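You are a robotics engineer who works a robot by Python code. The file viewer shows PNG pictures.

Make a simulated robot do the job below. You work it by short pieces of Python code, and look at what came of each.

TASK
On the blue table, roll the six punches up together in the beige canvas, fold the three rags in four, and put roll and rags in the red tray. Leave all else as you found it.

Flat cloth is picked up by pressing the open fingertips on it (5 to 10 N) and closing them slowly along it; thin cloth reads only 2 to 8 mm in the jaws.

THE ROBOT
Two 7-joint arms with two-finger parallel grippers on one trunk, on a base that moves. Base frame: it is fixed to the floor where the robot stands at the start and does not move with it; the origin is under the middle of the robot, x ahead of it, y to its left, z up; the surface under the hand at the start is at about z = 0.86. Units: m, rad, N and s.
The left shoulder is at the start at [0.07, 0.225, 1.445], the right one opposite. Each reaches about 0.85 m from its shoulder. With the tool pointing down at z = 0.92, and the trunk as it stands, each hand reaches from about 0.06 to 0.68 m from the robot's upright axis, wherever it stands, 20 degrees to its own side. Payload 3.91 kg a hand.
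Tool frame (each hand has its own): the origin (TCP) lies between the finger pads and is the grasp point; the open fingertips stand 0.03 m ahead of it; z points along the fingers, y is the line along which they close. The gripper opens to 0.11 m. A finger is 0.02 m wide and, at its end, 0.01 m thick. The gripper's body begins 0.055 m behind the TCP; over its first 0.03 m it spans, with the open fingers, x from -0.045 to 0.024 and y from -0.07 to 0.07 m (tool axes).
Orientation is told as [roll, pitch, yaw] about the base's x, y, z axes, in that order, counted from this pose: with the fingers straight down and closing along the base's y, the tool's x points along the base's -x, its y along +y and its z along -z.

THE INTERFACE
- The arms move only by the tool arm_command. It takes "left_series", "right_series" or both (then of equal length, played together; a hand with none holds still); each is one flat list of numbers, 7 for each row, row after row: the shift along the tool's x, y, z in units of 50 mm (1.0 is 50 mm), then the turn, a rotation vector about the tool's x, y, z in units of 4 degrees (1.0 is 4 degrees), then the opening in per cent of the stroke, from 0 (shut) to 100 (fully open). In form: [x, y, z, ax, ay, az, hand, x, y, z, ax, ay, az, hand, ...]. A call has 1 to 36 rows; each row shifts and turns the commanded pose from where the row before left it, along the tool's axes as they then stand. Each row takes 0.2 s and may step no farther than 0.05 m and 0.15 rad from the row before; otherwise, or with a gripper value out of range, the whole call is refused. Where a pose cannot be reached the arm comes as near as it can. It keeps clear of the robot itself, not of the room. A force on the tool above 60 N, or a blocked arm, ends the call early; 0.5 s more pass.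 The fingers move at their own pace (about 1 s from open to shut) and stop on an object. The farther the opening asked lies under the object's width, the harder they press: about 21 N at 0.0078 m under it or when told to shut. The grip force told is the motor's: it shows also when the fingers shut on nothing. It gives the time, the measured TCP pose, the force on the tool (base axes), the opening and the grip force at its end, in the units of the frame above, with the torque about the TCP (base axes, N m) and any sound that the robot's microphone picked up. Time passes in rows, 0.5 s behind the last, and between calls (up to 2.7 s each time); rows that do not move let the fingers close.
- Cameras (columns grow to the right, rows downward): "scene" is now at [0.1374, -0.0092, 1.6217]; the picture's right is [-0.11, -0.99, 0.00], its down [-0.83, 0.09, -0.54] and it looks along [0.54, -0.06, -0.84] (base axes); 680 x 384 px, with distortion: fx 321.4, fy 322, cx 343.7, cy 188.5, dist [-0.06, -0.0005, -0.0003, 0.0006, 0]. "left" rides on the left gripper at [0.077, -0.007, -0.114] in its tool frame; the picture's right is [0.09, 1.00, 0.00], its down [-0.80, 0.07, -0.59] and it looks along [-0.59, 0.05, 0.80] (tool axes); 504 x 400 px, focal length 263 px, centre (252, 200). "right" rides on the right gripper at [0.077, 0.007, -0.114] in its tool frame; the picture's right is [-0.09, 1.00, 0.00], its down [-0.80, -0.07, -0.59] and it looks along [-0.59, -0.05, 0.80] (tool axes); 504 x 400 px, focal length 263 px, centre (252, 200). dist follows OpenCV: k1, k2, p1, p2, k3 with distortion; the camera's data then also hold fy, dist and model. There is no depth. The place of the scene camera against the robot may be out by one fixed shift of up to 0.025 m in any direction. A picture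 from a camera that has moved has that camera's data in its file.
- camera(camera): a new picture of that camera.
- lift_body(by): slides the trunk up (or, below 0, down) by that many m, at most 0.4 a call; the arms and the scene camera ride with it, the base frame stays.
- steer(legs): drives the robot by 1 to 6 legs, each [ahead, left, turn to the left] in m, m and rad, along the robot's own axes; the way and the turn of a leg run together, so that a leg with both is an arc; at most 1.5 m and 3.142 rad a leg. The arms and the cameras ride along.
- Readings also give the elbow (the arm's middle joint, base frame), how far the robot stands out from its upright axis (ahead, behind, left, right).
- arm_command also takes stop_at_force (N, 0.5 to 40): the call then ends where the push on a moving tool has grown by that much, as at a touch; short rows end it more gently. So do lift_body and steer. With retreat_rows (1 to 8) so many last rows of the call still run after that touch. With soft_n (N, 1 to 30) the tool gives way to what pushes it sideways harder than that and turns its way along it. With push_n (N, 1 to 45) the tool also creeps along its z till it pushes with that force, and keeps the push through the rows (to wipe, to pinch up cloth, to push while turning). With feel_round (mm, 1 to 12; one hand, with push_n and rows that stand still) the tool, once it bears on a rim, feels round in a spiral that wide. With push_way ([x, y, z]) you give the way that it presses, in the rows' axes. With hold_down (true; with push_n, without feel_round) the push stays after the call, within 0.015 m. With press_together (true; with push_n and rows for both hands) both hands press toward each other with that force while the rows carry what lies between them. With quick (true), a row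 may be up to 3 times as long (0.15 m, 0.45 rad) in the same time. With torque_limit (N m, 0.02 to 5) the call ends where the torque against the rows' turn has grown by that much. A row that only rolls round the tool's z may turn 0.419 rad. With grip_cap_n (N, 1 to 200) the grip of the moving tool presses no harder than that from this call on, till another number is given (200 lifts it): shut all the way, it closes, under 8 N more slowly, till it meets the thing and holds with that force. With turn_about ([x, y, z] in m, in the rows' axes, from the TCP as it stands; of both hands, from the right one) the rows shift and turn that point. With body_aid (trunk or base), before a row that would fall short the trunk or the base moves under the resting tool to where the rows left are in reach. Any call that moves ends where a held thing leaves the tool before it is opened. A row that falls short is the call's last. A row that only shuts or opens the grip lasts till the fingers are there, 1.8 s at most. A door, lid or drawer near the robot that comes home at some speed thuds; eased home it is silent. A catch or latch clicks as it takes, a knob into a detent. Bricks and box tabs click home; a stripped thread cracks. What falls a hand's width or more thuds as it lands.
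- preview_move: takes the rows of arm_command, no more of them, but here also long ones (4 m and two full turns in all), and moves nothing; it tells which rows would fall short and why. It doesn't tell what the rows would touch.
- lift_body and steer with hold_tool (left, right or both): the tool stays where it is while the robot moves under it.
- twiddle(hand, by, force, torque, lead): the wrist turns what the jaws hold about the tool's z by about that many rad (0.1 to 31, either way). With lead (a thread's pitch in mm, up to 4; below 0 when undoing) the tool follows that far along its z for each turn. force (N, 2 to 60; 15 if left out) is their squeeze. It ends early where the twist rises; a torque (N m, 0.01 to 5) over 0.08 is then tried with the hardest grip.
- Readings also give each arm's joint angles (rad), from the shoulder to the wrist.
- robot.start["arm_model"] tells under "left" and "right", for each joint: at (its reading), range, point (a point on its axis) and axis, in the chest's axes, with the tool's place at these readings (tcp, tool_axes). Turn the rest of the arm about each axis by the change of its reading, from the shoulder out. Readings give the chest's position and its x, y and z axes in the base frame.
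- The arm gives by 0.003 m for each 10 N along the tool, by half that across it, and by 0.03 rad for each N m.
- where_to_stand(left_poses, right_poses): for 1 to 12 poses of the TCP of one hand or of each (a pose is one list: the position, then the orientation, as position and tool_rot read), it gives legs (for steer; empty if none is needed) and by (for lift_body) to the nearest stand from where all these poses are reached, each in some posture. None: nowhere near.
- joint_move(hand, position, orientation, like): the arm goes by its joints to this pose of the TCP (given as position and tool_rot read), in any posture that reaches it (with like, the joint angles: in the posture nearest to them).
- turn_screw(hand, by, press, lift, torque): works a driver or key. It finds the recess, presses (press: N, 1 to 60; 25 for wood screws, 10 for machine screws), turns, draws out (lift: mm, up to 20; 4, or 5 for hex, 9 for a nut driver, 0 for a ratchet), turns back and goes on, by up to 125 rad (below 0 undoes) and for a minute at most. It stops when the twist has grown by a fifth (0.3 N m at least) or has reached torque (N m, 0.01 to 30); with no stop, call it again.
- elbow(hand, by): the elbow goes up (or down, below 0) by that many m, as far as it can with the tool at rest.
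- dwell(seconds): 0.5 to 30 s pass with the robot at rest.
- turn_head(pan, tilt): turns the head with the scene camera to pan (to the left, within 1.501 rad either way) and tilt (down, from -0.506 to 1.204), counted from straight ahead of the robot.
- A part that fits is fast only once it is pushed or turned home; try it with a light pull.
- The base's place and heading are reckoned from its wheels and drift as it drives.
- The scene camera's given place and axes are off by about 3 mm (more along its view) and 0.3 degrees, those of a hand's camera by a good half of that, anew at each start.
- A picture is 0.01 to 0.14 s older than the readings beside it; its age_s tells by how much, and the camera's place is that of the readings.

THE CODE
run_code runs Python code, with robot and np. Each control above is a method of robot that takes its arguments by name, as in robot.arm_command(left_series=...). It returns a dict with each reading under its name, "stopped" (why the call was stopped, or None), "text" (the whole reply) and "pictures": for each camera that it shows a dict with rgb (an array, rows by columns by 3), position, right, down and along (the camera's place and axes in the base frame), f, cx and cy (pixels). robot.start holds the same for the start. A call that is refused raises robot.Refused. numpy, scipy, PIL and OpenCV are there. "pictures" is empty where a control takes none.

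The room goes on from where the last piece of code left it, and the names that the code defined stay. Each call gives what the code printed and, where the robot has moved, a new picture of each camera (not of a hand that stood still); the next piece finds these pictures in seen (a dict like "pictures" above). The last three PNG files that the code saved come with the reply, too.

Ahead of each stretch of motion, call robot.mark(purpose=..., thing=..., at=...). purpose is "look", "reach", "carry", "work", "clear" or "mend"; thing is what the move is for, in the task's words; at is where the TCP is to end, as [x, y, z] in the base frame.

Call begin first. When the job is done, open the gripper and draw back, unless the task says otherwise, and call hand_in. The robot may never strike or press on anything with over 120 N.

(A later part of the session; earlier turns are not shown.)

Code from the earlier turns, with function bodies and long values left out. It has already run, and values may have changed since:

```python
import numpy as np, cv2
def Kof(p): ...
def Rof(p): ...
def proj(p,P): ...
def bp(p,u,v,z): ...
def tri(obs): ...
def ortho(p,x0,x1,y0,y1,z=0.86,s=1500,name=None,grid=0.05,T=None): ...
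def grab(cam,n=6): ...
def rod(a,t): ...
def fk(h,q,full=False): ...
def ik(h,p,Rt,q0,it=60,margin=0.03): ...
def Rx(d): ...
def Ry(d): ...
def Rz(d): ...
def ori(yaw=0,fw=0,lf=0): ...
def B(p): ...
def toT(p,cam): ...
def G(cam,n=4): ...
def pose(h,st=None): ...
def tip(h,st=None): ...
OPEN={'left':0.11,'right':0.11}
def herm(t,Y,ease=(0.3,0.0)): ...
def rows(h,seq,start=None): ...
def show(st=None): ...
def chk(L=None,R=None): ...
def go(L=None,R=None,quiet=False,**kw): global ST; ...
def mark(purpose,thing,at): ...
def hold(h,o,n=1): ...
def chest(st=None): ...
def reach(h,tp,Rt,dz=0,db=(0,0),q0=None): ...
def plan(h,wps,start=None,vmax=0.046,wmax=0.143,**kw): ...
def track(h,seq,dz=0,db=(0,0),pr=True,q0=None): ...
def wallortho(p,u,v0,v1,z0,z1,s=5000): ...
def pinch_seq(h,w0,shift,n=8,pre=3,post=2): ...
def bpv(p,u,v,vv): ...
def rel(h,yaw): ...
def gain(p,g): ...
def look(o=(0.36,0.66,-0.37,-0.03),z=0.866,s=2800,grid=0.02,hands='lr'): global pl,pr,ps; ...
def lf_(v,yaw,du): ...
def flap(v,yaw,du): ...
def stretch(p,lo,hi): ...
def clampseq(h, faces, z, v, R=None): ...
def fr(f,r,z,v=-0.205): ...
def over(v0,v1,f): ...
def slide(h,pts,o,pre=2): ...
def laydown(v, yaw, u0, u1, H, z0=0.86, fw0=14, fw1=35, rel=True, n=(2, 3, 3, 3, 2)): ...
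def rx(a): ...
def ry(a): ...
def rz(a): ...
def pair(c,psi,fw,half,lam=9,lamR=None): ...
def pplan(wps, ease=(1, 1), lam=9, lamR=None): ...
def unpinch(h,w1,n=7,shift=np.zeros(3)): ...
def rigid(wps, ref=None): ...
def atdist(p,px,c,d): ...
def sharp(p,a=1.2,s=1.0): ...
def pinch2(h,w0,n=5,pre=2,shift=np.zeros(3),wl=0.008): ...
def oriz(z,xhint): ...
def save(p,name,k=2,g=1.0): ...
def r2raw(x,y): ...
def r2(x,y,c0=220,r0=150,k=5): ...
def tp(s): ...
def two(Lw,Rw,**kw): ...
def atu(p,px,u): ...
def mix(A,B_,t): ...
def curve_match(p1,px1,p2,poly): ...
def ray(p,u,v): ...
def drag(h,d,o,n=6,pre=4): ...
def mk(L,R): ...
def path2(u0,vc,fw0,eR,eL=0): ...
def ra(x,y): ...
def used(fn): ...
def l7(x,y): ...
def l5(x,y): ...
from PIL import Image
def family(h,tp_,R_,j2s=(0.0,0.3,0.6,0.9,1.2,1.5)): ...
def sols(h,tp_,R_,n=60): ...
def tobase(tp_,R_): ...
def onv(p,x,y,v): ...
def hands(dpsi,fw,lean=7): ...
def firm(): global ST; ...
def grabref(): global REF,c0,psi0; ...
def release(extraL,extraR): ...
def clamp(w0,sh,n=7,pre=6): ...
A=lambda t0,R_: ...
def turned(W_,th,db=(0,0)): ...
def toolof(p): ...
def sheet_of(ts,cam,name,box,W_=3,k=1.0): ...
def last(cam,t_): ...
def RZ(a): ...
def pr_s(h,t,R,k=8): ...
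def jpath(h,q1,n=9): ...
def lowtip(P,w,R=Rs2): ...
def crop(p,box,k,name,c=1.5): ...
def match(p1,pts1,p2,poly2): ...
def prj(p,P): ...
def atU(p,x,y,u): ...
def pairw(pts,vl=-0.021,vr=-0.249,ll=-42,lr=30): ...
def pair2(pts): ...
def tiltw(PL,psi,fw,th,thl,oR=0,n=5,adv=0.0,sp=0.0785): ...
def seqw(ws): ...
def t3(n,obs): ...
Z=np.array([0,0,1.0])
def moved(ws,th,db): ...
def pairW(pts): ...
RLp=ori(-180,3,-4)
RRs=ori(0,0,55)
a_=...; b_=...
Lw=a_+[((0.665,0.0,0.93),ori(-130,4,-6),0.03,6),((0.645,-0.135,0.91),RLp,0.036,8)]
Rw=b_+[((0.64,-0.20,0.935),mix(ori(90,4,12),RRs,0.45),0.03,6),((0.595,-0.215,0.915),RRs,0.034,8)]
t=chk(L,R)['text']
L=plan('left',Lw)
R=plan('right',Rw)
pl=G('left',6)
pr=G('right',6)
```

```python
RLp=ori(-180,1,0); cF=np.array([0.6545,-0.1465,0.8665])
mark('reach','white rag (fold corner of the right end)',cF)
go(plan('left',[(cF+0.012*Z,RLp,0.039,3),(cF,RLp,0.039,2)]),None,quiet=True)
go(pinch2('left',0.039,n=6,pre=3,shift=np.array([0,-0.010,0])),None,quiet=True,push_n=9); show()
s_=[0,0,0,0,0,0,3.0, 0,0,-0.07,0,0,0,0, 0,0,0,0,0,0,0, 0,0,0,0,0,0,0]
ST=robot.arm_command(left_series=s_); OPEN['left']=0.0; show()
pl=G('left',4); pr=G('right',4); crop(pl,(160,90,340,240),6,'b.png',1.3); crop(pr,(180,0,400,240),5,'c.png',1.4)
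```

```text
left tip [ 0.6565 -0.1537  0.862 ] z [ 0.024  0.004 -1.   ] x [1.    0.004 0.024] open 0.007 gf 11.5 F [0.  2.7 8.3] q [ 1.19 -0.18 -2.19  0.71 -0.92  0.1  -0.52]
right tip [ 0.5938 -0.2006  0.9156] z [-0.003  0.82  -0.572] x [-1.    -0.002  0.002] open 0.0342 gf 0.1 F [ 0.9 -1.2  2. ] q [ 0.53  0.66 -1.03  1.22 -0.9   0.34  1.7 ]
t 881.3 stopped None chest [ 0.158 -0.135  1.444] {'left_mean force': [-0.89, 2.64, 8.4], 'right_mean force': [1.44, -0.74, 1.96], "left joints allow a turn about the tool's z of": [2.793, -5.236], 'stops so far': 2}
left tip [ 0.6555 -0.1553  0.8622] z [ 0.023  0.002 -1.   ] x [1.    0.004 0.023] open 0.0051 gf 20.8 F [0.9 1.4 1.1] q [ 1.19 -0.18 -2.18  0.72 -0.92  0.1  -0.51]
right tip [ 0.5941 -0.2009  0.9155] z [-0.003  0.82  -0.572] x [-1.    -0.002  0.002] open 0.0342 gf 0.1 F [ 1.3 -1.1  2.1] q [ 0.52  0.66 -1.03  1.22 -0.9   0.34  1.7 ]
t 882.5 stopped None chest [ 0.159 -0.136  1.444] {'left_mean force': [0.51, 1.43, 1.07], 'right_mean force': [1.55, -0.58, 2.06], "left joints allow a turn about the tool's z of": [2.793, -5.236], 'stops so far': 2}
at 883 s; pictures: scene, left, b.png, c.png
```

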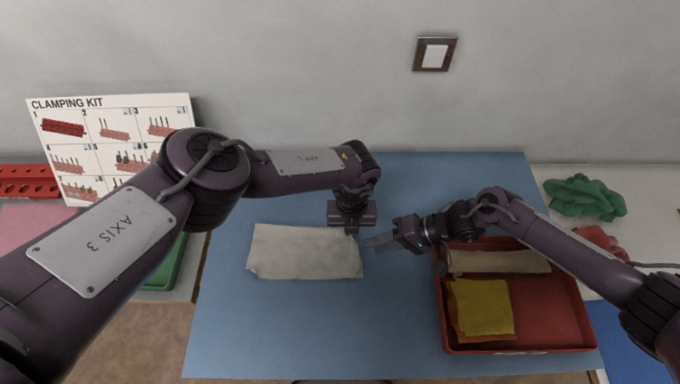

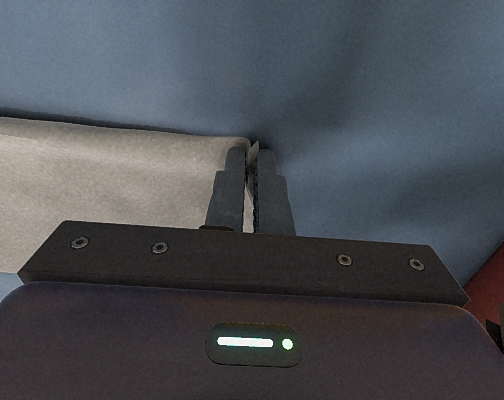

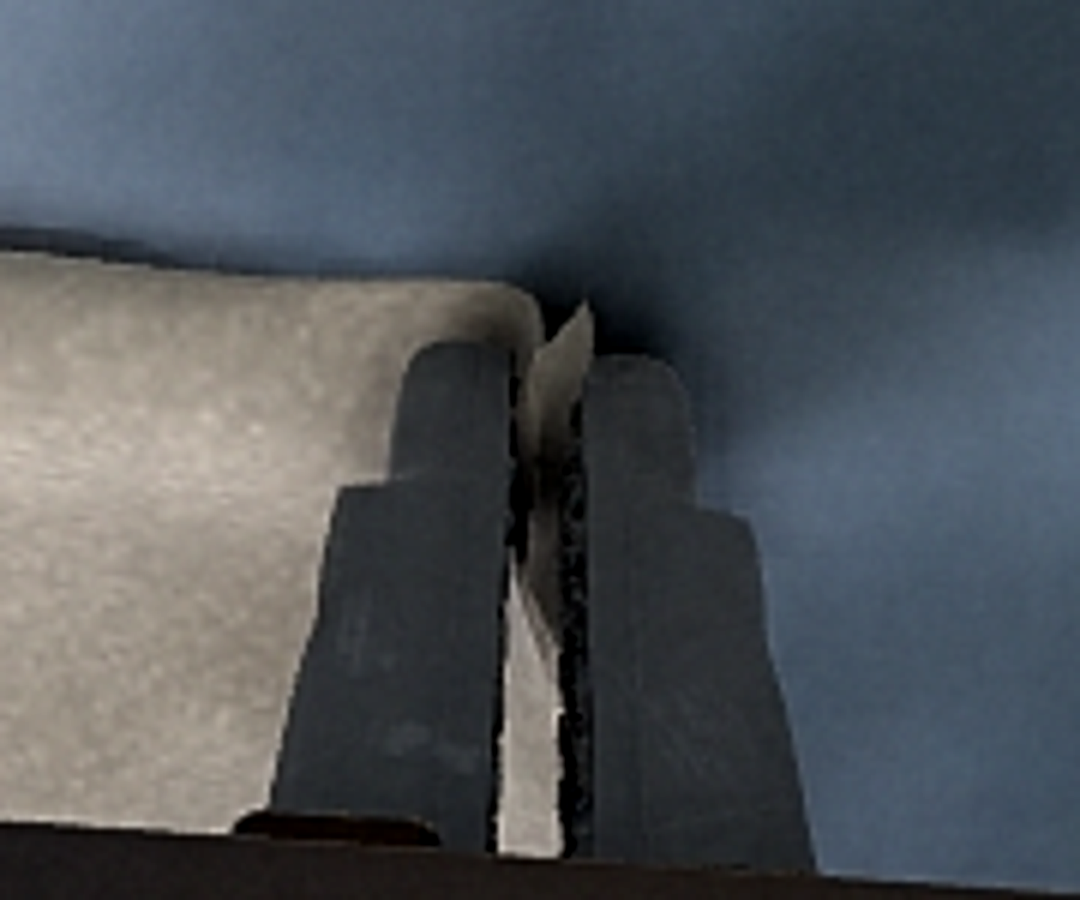

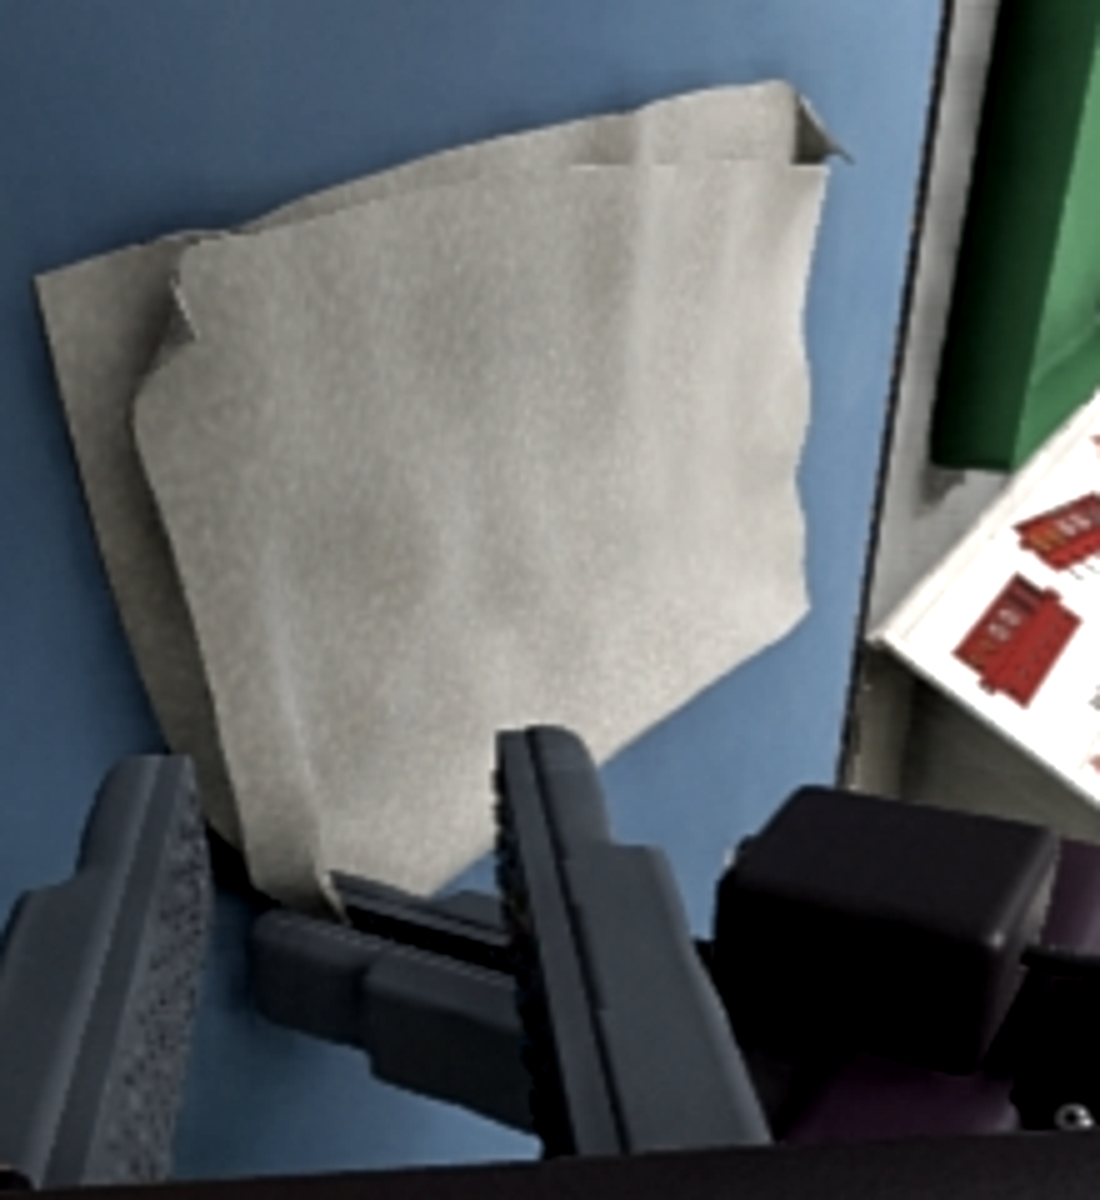

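```python
RL2=ori(-180,0,-3)
L=plan('left',[((0.654,-0.157,0.89),RLp,0,3),((0.645,-0.163,0.93),RL2,0,4)])
R=plan('right',[((0.59,-0.204,0.912),RRs,0.034,3),((0.58,-0.205,0.90),RRs,0.036,4)])
t=chk(L,R)['text']
if 'short' not in t:
    mark('work','white rag (raise its right end)',(0.645,-0.163,0.93))
    go(L,R,quiet=True); show()
    pl=G('left',4); pr=G('right',6); ps=G('scene',6); crop(pl,(160,90,400,240),5,'b.png',1.3); crop(pr,(160,0,420,240),5,'c.png',1.4); crop(ps,(320,210,410,295),11,'a.png',1.4)
```

```text
left 7 rows; max step 0.012 m 0.017 rad
right 7 rows; max step 0.005 m 0.001 rad
every row is in reach
left tip [ 0.6442 -0.1631  0.9281] z [-0.    -0.052 -0.999] x [ 1.    -0.005  0.   ] open 0.0049 gf 21.1 F [ 0.5  0.  -2. ] q [ 1.35 -0.02 -2.06  1.06 -0.99  0.04 -0.43]
right tip [ 0.5798 -0.2042  0.8997] z [ 0.003  0.816 -0.578] x [-1.     0.007  0.004] open 0.0342 gf 0.0 F [ 1.3 -1.5  1.6] q [ 0.48  0.67 -1.03  1.23 -0.86  0.33  1.69]
t 885.1 stopped None chest [ 0.159 -0.136  1.444] {"left joints allow a turn about the tool's z of": [2.967, -4.712], "right joints allow a turn about the tool's z of": [1.745, -5.585], 'stops so far': 2}
at 885 s; pictures: scene, right, left, b.png, c.png, a.png
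```

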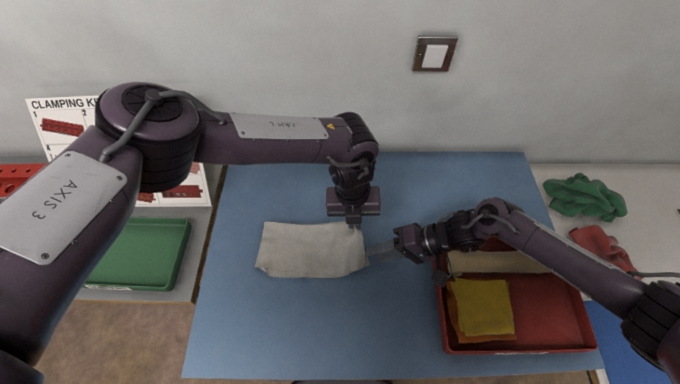

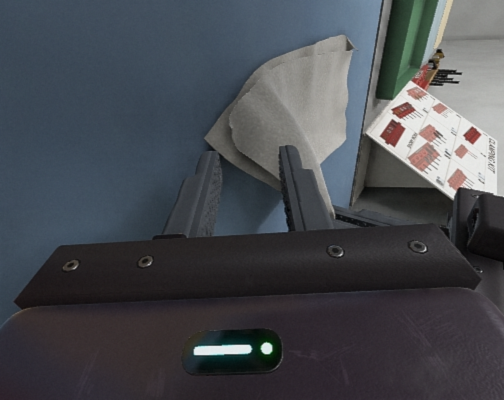

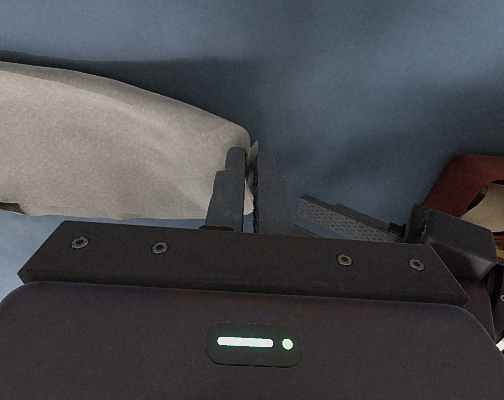

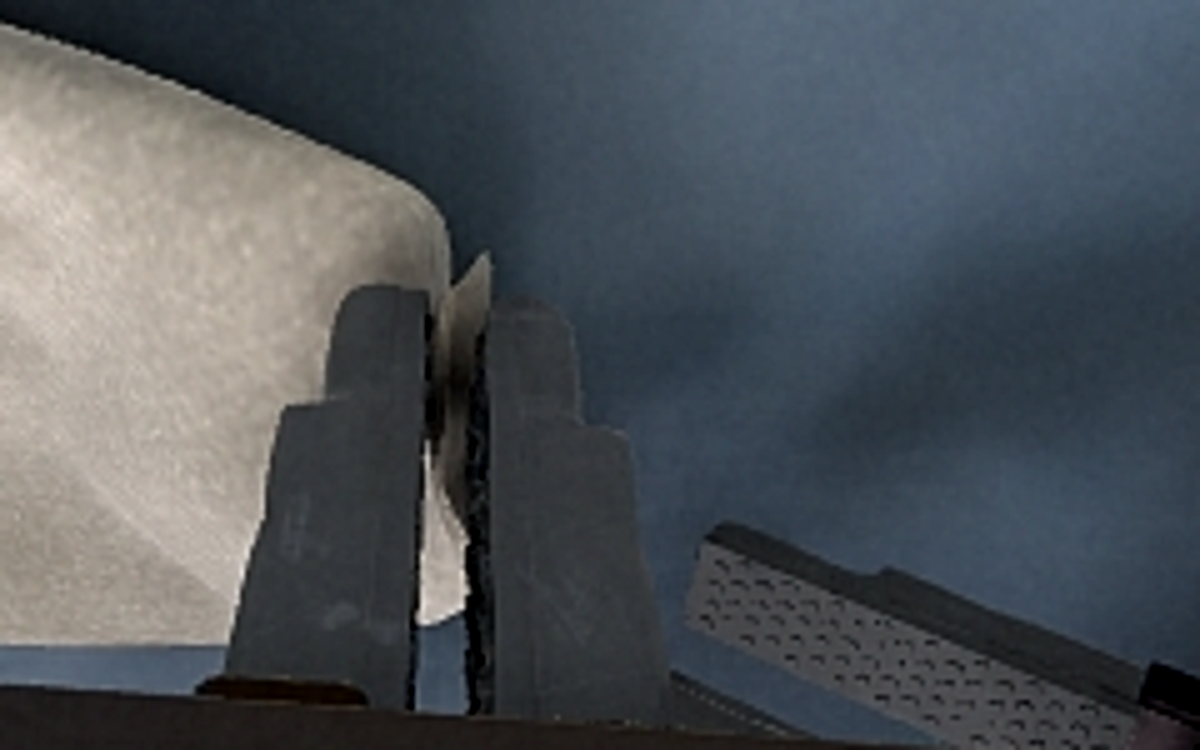

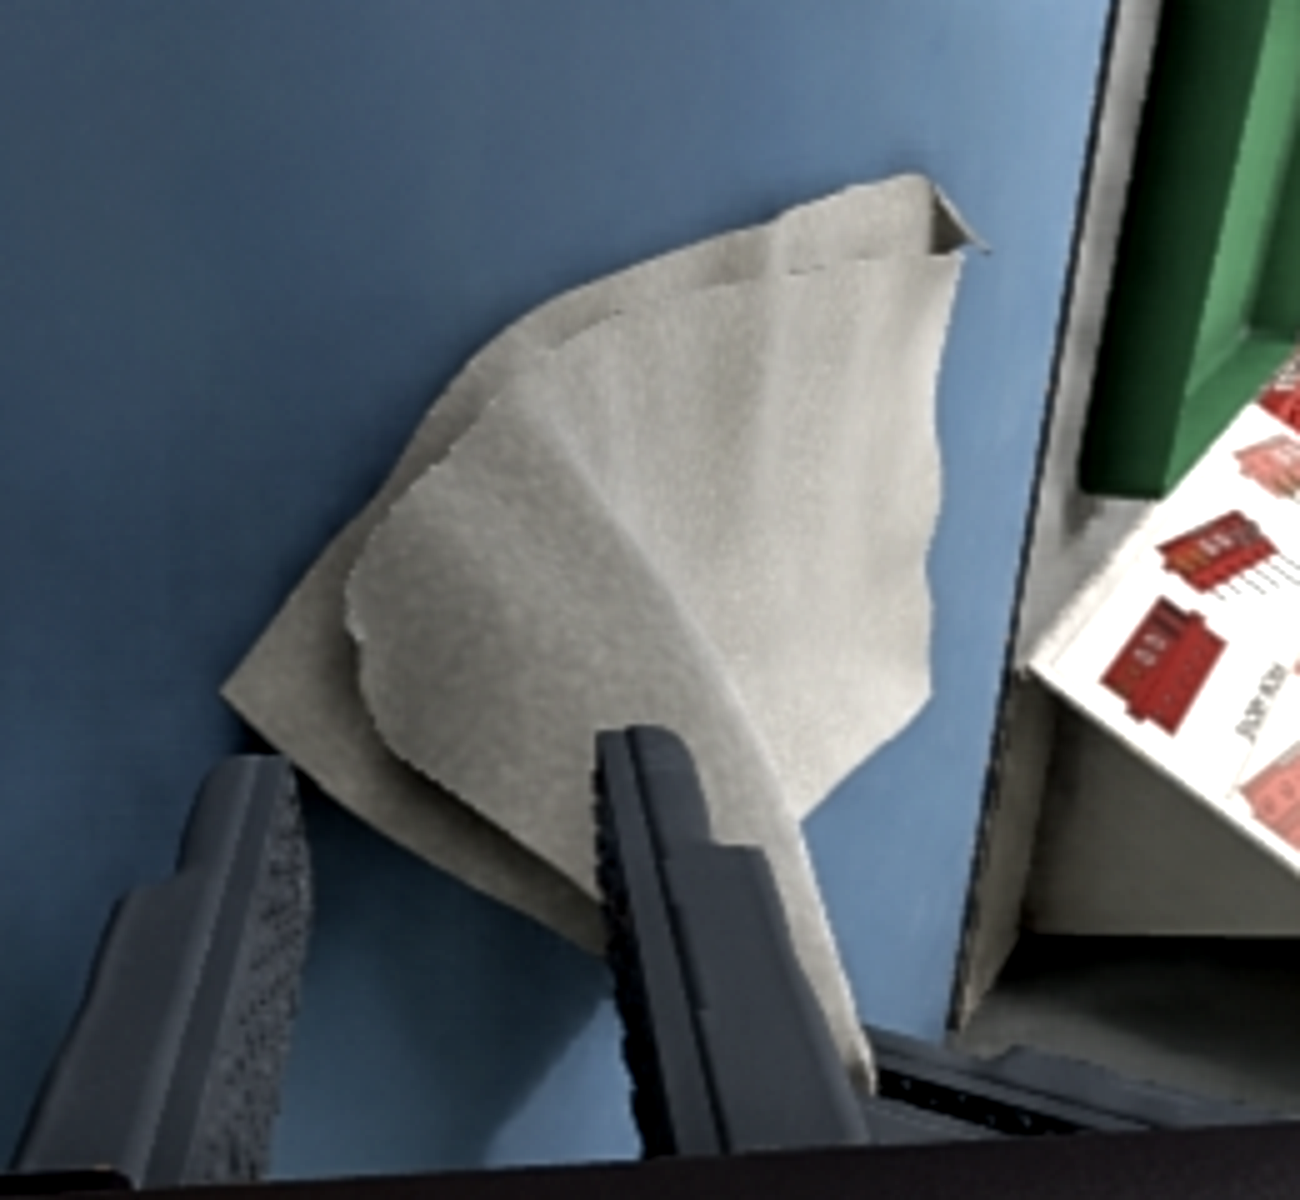

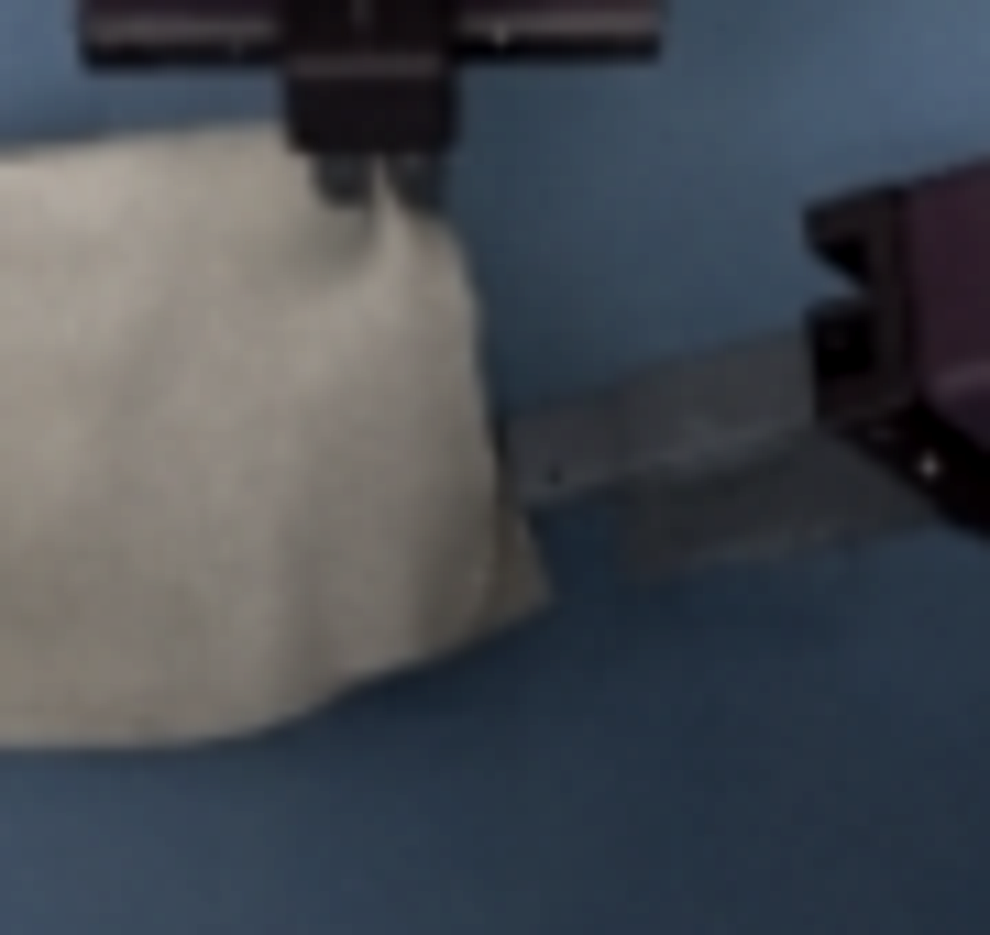

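```python
t3('lower corner',[(ps,370.2,264.6),(pr,204.3,138)])
t3('upper corner',[(ps,364,262.3),(pr,230.5,124)])
print('lower hem'); match(pr,[(220,153),(240,169),(260,180),(280,190)],ps,[(370.2,264.6),(368,257),(366,249),(363.7,240),(362,232),(358,229)])
print('upper hem'); match(pr,[(232,138),(240,152),(260,166),(279,180)],ps,[(363,266),(365,260),(365.3,252),(363.7,240),(362,232),(358,229)])
print('free edge'); match(pr,[(220,117),(234,100),(246,80)],ps,[(370.2,264.6),(361,269.5),(353,272),(346,276),(338,278)])
```

```text
lower corner [ 0.5715 -0.205   0.8633] 0.8
upper corner [ 0.5696 -0.1889  0.8746] 5.7
lower hem
[220 153] [368.8 259.6] [ 0.5817 -0.2014  0.8716] 0.1
[240 169] [367.1 253.3] [ 0.5933 -0.1971  0.8837] 0.3
[260 180] [365.7 247.9] [ 0.6011 -0.1932  0.8972] 0.2
[280 190] [364.6 243.4] [ 0.6069 -0.19    0.911 ] 0.1
upper hem
[232 138] [364.4 261.8] [ 0.575  -0.1905  0.8746] 0.1
[240 152] [365.1 257.5] [ 0.5833 -0.1921  0.8814] 0.1
[260 166] [365.3 252.2] [ 0.5903 -0.1919  0.8972] 0.2
[279 180] [364.5 246.3] [ 0.5994 -0.1896  0.9104] 0.3
free edge
[220 117] [363.5 268.2] [ 0.5625 -0.1884  0.8647] 0.2
[234 100] [356.7 270.8] [ 0.5558 -0.1719  0.8649] 0.1
[246  80] [348.3 274.7] [ 0.5475 -0.1517  0.8618] 0.1
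at 885 s; pictures: none, as the robot has not moved
```

```python
RRs=RZ(10)@ori(0,0,55); RL3=ori(-180,0,-27)
def lowR(P,w,R=None):
    R=RRs if R is None else R
    return (np.array(P)+w/2*R[:,1],R,w)
Rw=[lowR((0.603,-0.209,0.873),0.058)+(4,),lowR((0.602,-0.203,0.8705),0.058)+(1,),lowR((0.597,-0.172,0.8705),0.058)+(4,)]
Lw=[((0.652,-0.163,0.925),RL3,0,4),((0.653,-0.163,0.924),RL3,0,1),((0.655,-0.165,0.92),RL3,0,4)]
L=plan('left',Lw); R=plan('right',Rw); t=chk(L,R)['text']; print(len(L),len(R))
def box(tp_,R_):
    return np.array([tp_+R_@np.array([x,y,-z]) for x in np.linspace(-0.045,0.024,6) for y in np.linspace(-0.07,0.07,12) for z in (0.085,0.10,0.115,0.13)])
from scipy.spatial.distance import cdist
for a,b in zip(Lw,Rw): print(np.round(cdist(box(np.array(a[0]),a[1]),box(b[0],b[1])).min(),3), np.round(box(b[0],b[1])[np.argmin(box(b[0],b[1])[:,1])],3))
```

```text
left 9 rows; max step 0.005 m 0.138 rad
right 9 rows; max step 0.009 m 0.060 rad
every row is in reach
9 9
0.04 [ 0.602 -0.341  0.914]
0.038 [ 0.601 -0.335  0.911]
0.016 [ 0.596 -0.304  0.911]
at 885 s; pictures: scene
```

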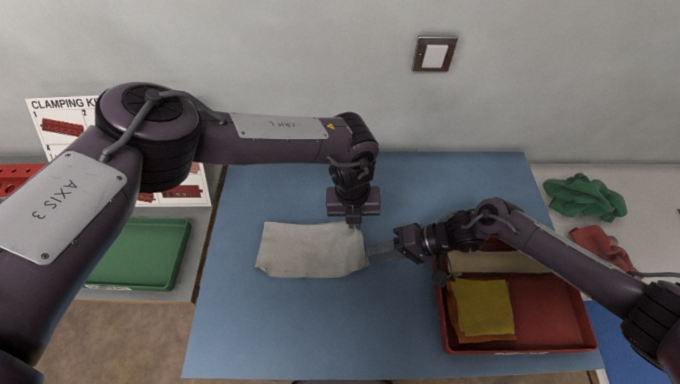

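```python
Rw[-1]=lowR((0.598,-0.180,0.8705),0.058)+(3,); Lw[-1]=((0.654,-0.164,0.923),RL3,0,3)
L=plan('left',Lw); R=plan('right',Rw)
mark('reach','white rag (free corners of the right end)',Rw[-1][0])
go(L,R,quiet=True); show()
pl=G('left',4); pr=G('right',6); ps=G('scene',6); crop(pl,(160,60,420,240),5,'b.png',1.3); crop(pr,(130,0,420,240),4,'c.png',1.4); crop(ps,(320,210,410,295),11,'a.png',1.4)
```

```text
left tip [ 0.6544 -0.1643  0.9236] z [-0.004 -0.453 -0.892] x [ 1.     0.002 -0.005] open 0.0049 gf 21.1 F [-0.5 -1.3 -1.4] q [ 1.25  0.29 -1.97  1.21 -0.63  0.15 -0.62]
right tip [ 0.595  -0.1635  0.8944] z [-0.14   0.809 -0.571] x [-0.985 -0.172 -0.003] open 0.0582 gf 0.0 F [ 2.  -0.6  1.5] q [ 0.68  0.46 -1.18  0.93 -1.    0.43  1.54]
t 887.7 stopped None chest [ 0.159 -0.134  1.444] {"left joints allow a turn about the tool's z of": [2.793, -4.887], "right joints allow a turn about the tool's z of": [1.92, -5.585], 'stops so far': 2}
at 888 s; pictures: scene, right, left, b.png, c.png, a.png
```

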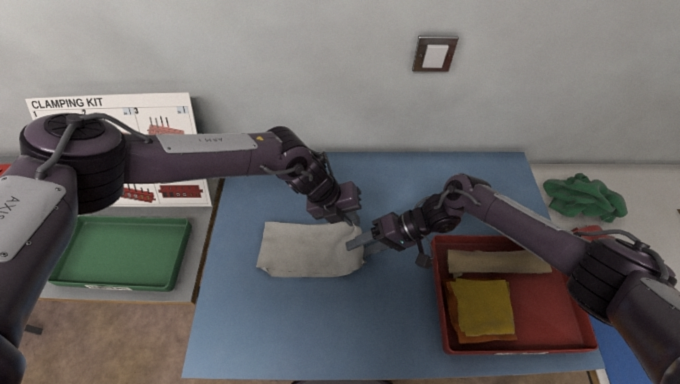

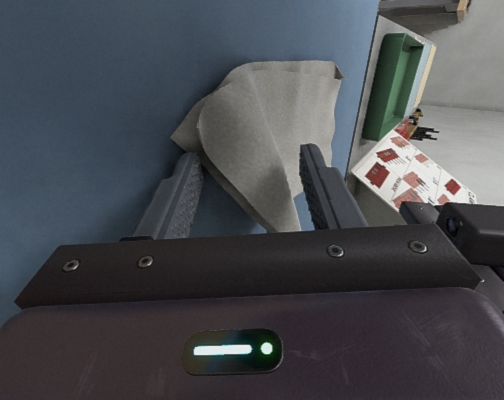

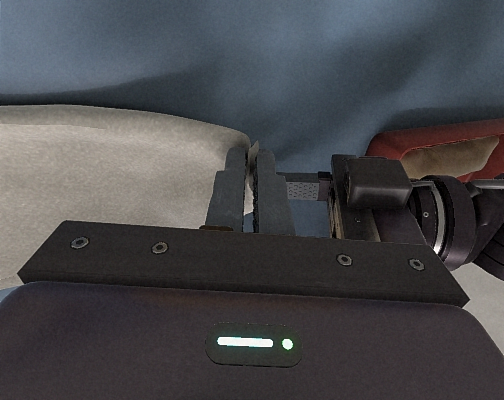

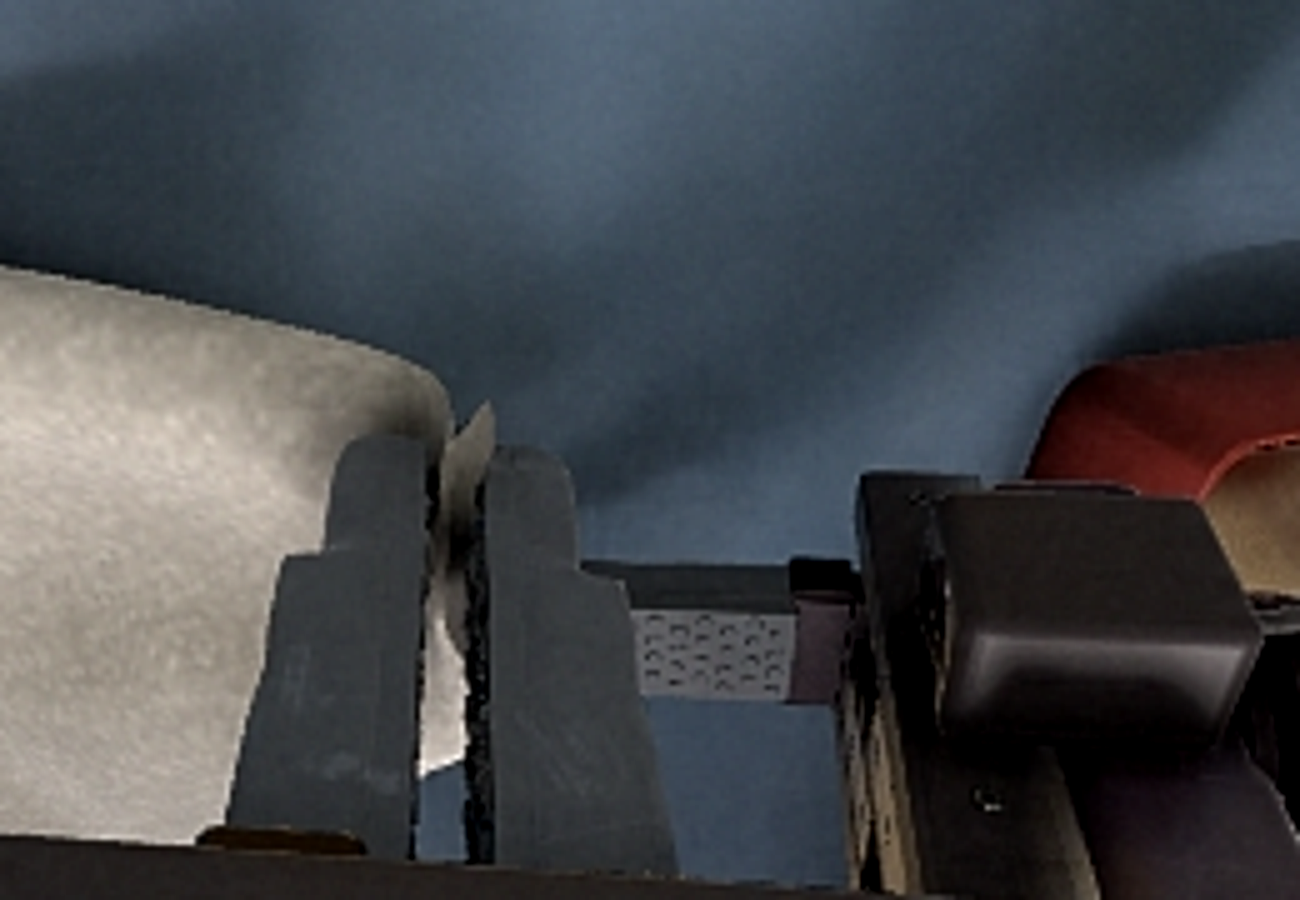

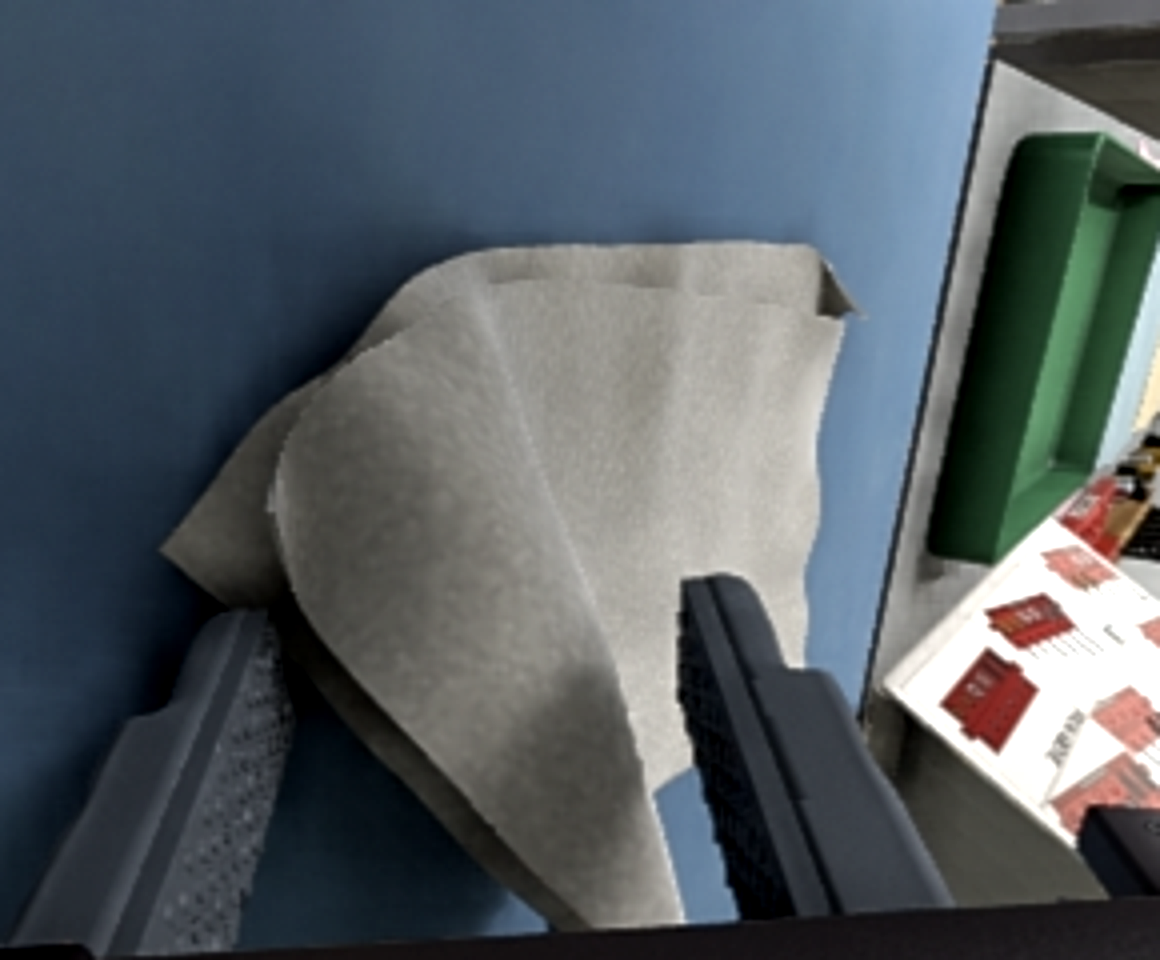

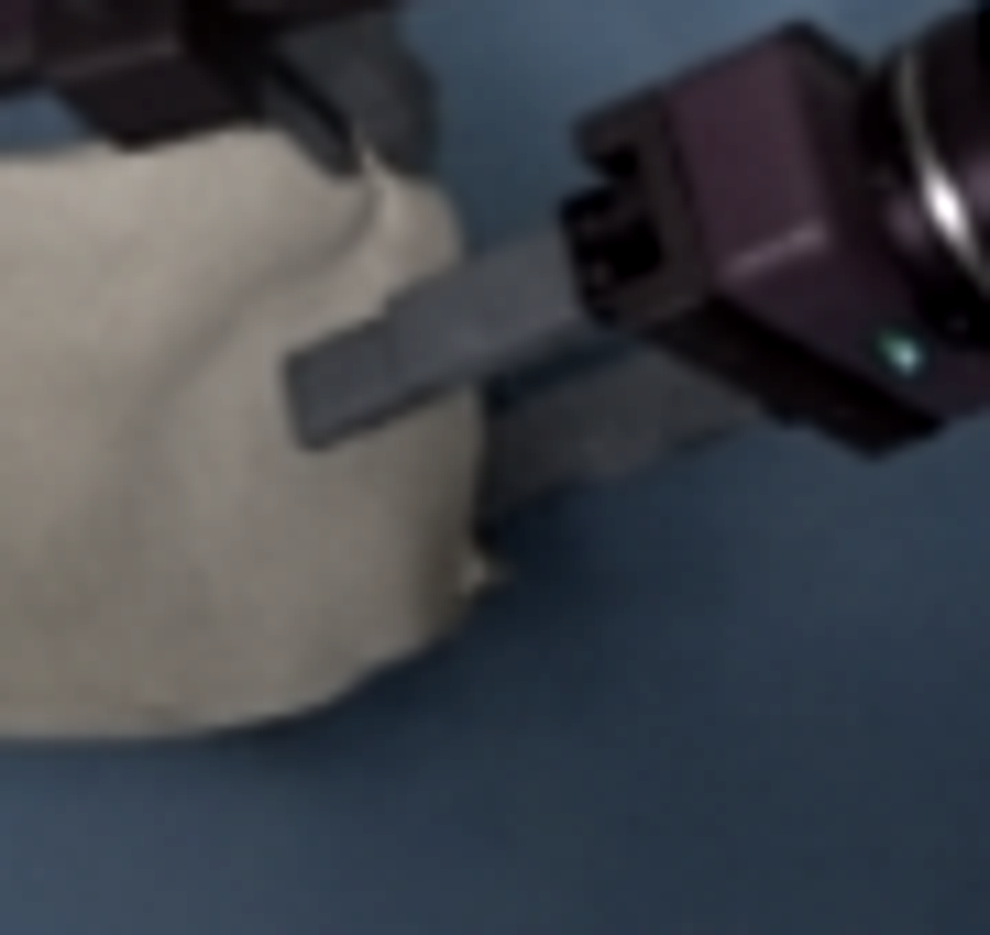

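```python
def atV(p,x,y,v):
    a=np.array(bp(p,x,y,0.86)); b=np.array(bp(p,x,y,0.92)); t=(v-a[1])/(b[1]-a[1]); return a+t*(b-a)
t3('lower corner',[(ps,366.6,262.4),(pr,170.3,138)])
t3('upper corner',[(ps,363,262.5),(pr,197.5,126)])
for x,y in [(186,151),(207,171),(230,196),(268,232)]: print('low',[np.round(atV(pr,x,y,v),3).tolist() for v in (-0.175,-0.182,-0.19)])
match(pr,[(203,147),(215,168),(240,194),(275,230)],ps,[(362.5,262),(363.5,254),(364,247),(363,238),(362,230)])
crop(pr,(160,110,240,210),12,'c.png',1.0)
im=np.clip((pr['rgb'][110:210,160:240].astype(float)/255)**0.5*255,0,255).astype('uint8'); Image.fromarray(im).resize((960,1200),Image.BICUBIC).save('c.png')
```

```text
lower corner [ 0.5789 -0.196   0.8615] 0.7
upper corner [ 0.573  -0.1864  0.8742] 0.8
low [[0.595, -0.175, 0.849], [0.591, -0.182, 0.857], [0.587, -0.19, 0.867]]
low [[0.605, -0.175, 0.867], [0.601, -0.182, 0.874], [0.596, -0.19, 0.882]]
low [[0.617, -0.175, 0.886], [0.612, -0.182, 0.892], [0.607, -0.19, 0.899]]
low [[0.633, -0.175, 0.916], [0.627, -0.182, 0.92], [0.62, -0.19, 0.924]]
[203 147] [363.  258.1] [ 0.5837 -0.1865  0.8771] 0.3
[215 168] [363.6 252.5] [ 0.5939 -0.1878  0.8867] 0.1
[240 194] [363.8 245.4] [ 0.6049 -0.1878  0.9042] 0.0
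[275 230] [362.6 234.8] [ 0.6221 -0.1843  0.9255] 0.2
at 888 s; pictures: c.png
```

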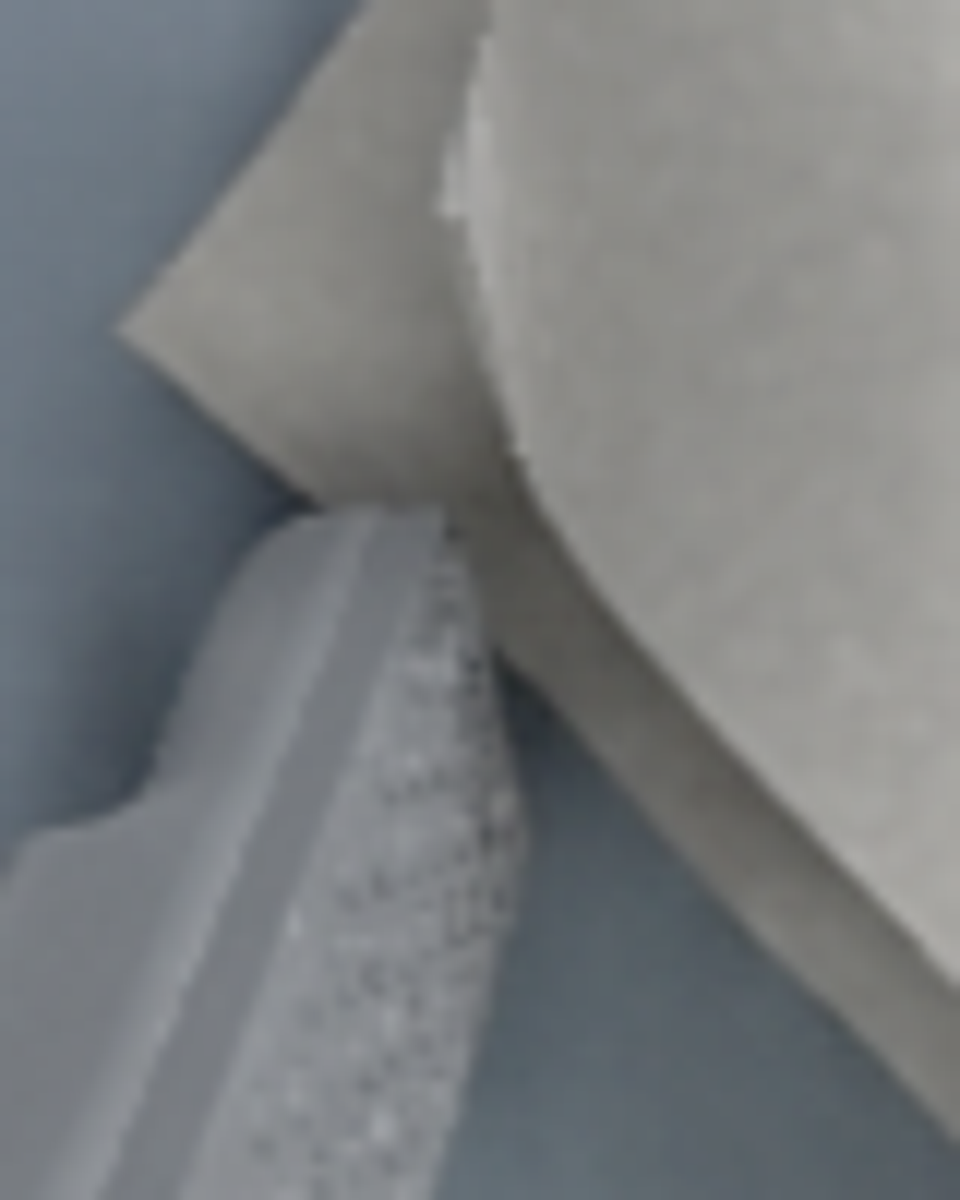

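```python
RL3=ori(-180,0,-36)
Rw=[lowR((0.606,-0.188,0.870),0.054)+(2,),lowR((0.613,-0.184,0.870),0.052)+(1,),lowR((0.611,-0.162,0.870),0.05)+(3,),lowR((0.598,-0.160,0.870),0.046)+(3,),lowR((0.585,-0.161,0.870),0.04)+(3,)]
Lw=[((0.654,-0.164,0.923),ori(-180,0,-33),0,2),((0.654,-0.164,0.923),RL3,0,1),((0.655,-0.165,0.921),RL3,0,3),((0.661,-0.168,0.908),RL3,0,3),((0.667,-0.171,0.897),RL3,0,3)]
for a,b in zip(Lw,Rw): print(np.round(cdist(box(np.array(a[0]),a[1]),box(b[0],b[1])).min(),3), np.round(box(np.array(a[0]),a[1])[:,2].min(),3), np.round(box(b[0],b[1])[:,2].min(),3))
L=plan('left',Lw); R=plan('right',Rw); t=chk(L,R)['text']; print(len(L),len(R))
```

```text
0.039 0.956 0.884
0.041 0.951 0.883
0.027 0.949 0.882
0.016 0.936 0.88
0.008 0.925 0.878
left 12 rows; max step 0.006 m 0.054 rad
right 12 rows; max step 0.009 m 0.003 rad
every row is in reach
12 12
at 888 s; pictures: scene
```

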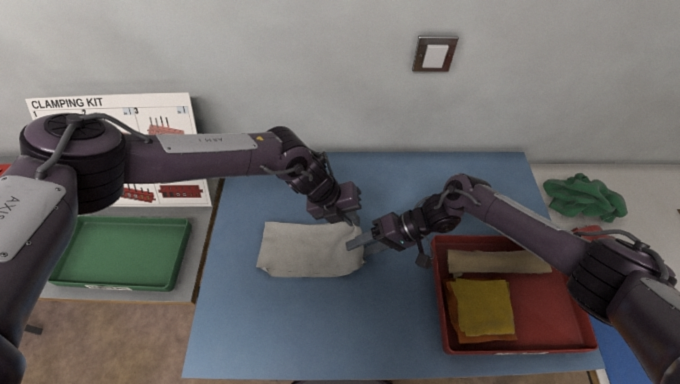

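```python
L=plan('left',Lw[:3]); R=plan('right',Rw[:3])
mark('reach','white rag (free corners of the right end)',Rw[2][0])
go(L,R,quiet=True); show()
def gam(p,box_,k,name,g=0.6):
    x0,y0,x1,y1=box_; im=np.clip((np.clip(p['rgb'][y0:y1,x0:x1],0,255).astype(float)/255)**g*255,0,255).astype('uint8'); Image.fromarray(im).resize(((x1-x0)*k,(y1-y0)*k),Image.BICUBIC).save(name)
pr=G('right',6); ps=G('scene',6); gam(pr,(140,40,360,240),5,'c.png'); crop(ps,(320,210,410,295),11,'a.png',1.4)
```

```text
left tip [ 0.6546 -0.165   0.9205] z [ 0.001 -0.589 -0.808] x [1.    0.002 0.   ] open 0.0049 gf 20.9 F [-1.6 -0.5 -1.1] q [ 1.18  0.36 -1.94  1.2  -0.49  0.25 -0.7 ]
right tip [ 0.609  -0.1482  0.8908] z [-0.147  0.807 -0.572] x [-0.984 -0.179  0.   ] open 0.0484 gf 0.1 F [ 1.2 -1.3  2.2] q [ 0.73  0.37 -1.22  0.81 -1.01  0.46  1.52]
t 889.8 stopped None chest [ 0.16  -0.134  1.444] {"left joints allow a turn about the tool's z of": [2.793, -4.887], "right joints allow a turn about the tool's z of": [1.92, -5.76], 'stops so far': 2}
at 890 s; pictures: scene, right, left, c.png, a.png
```

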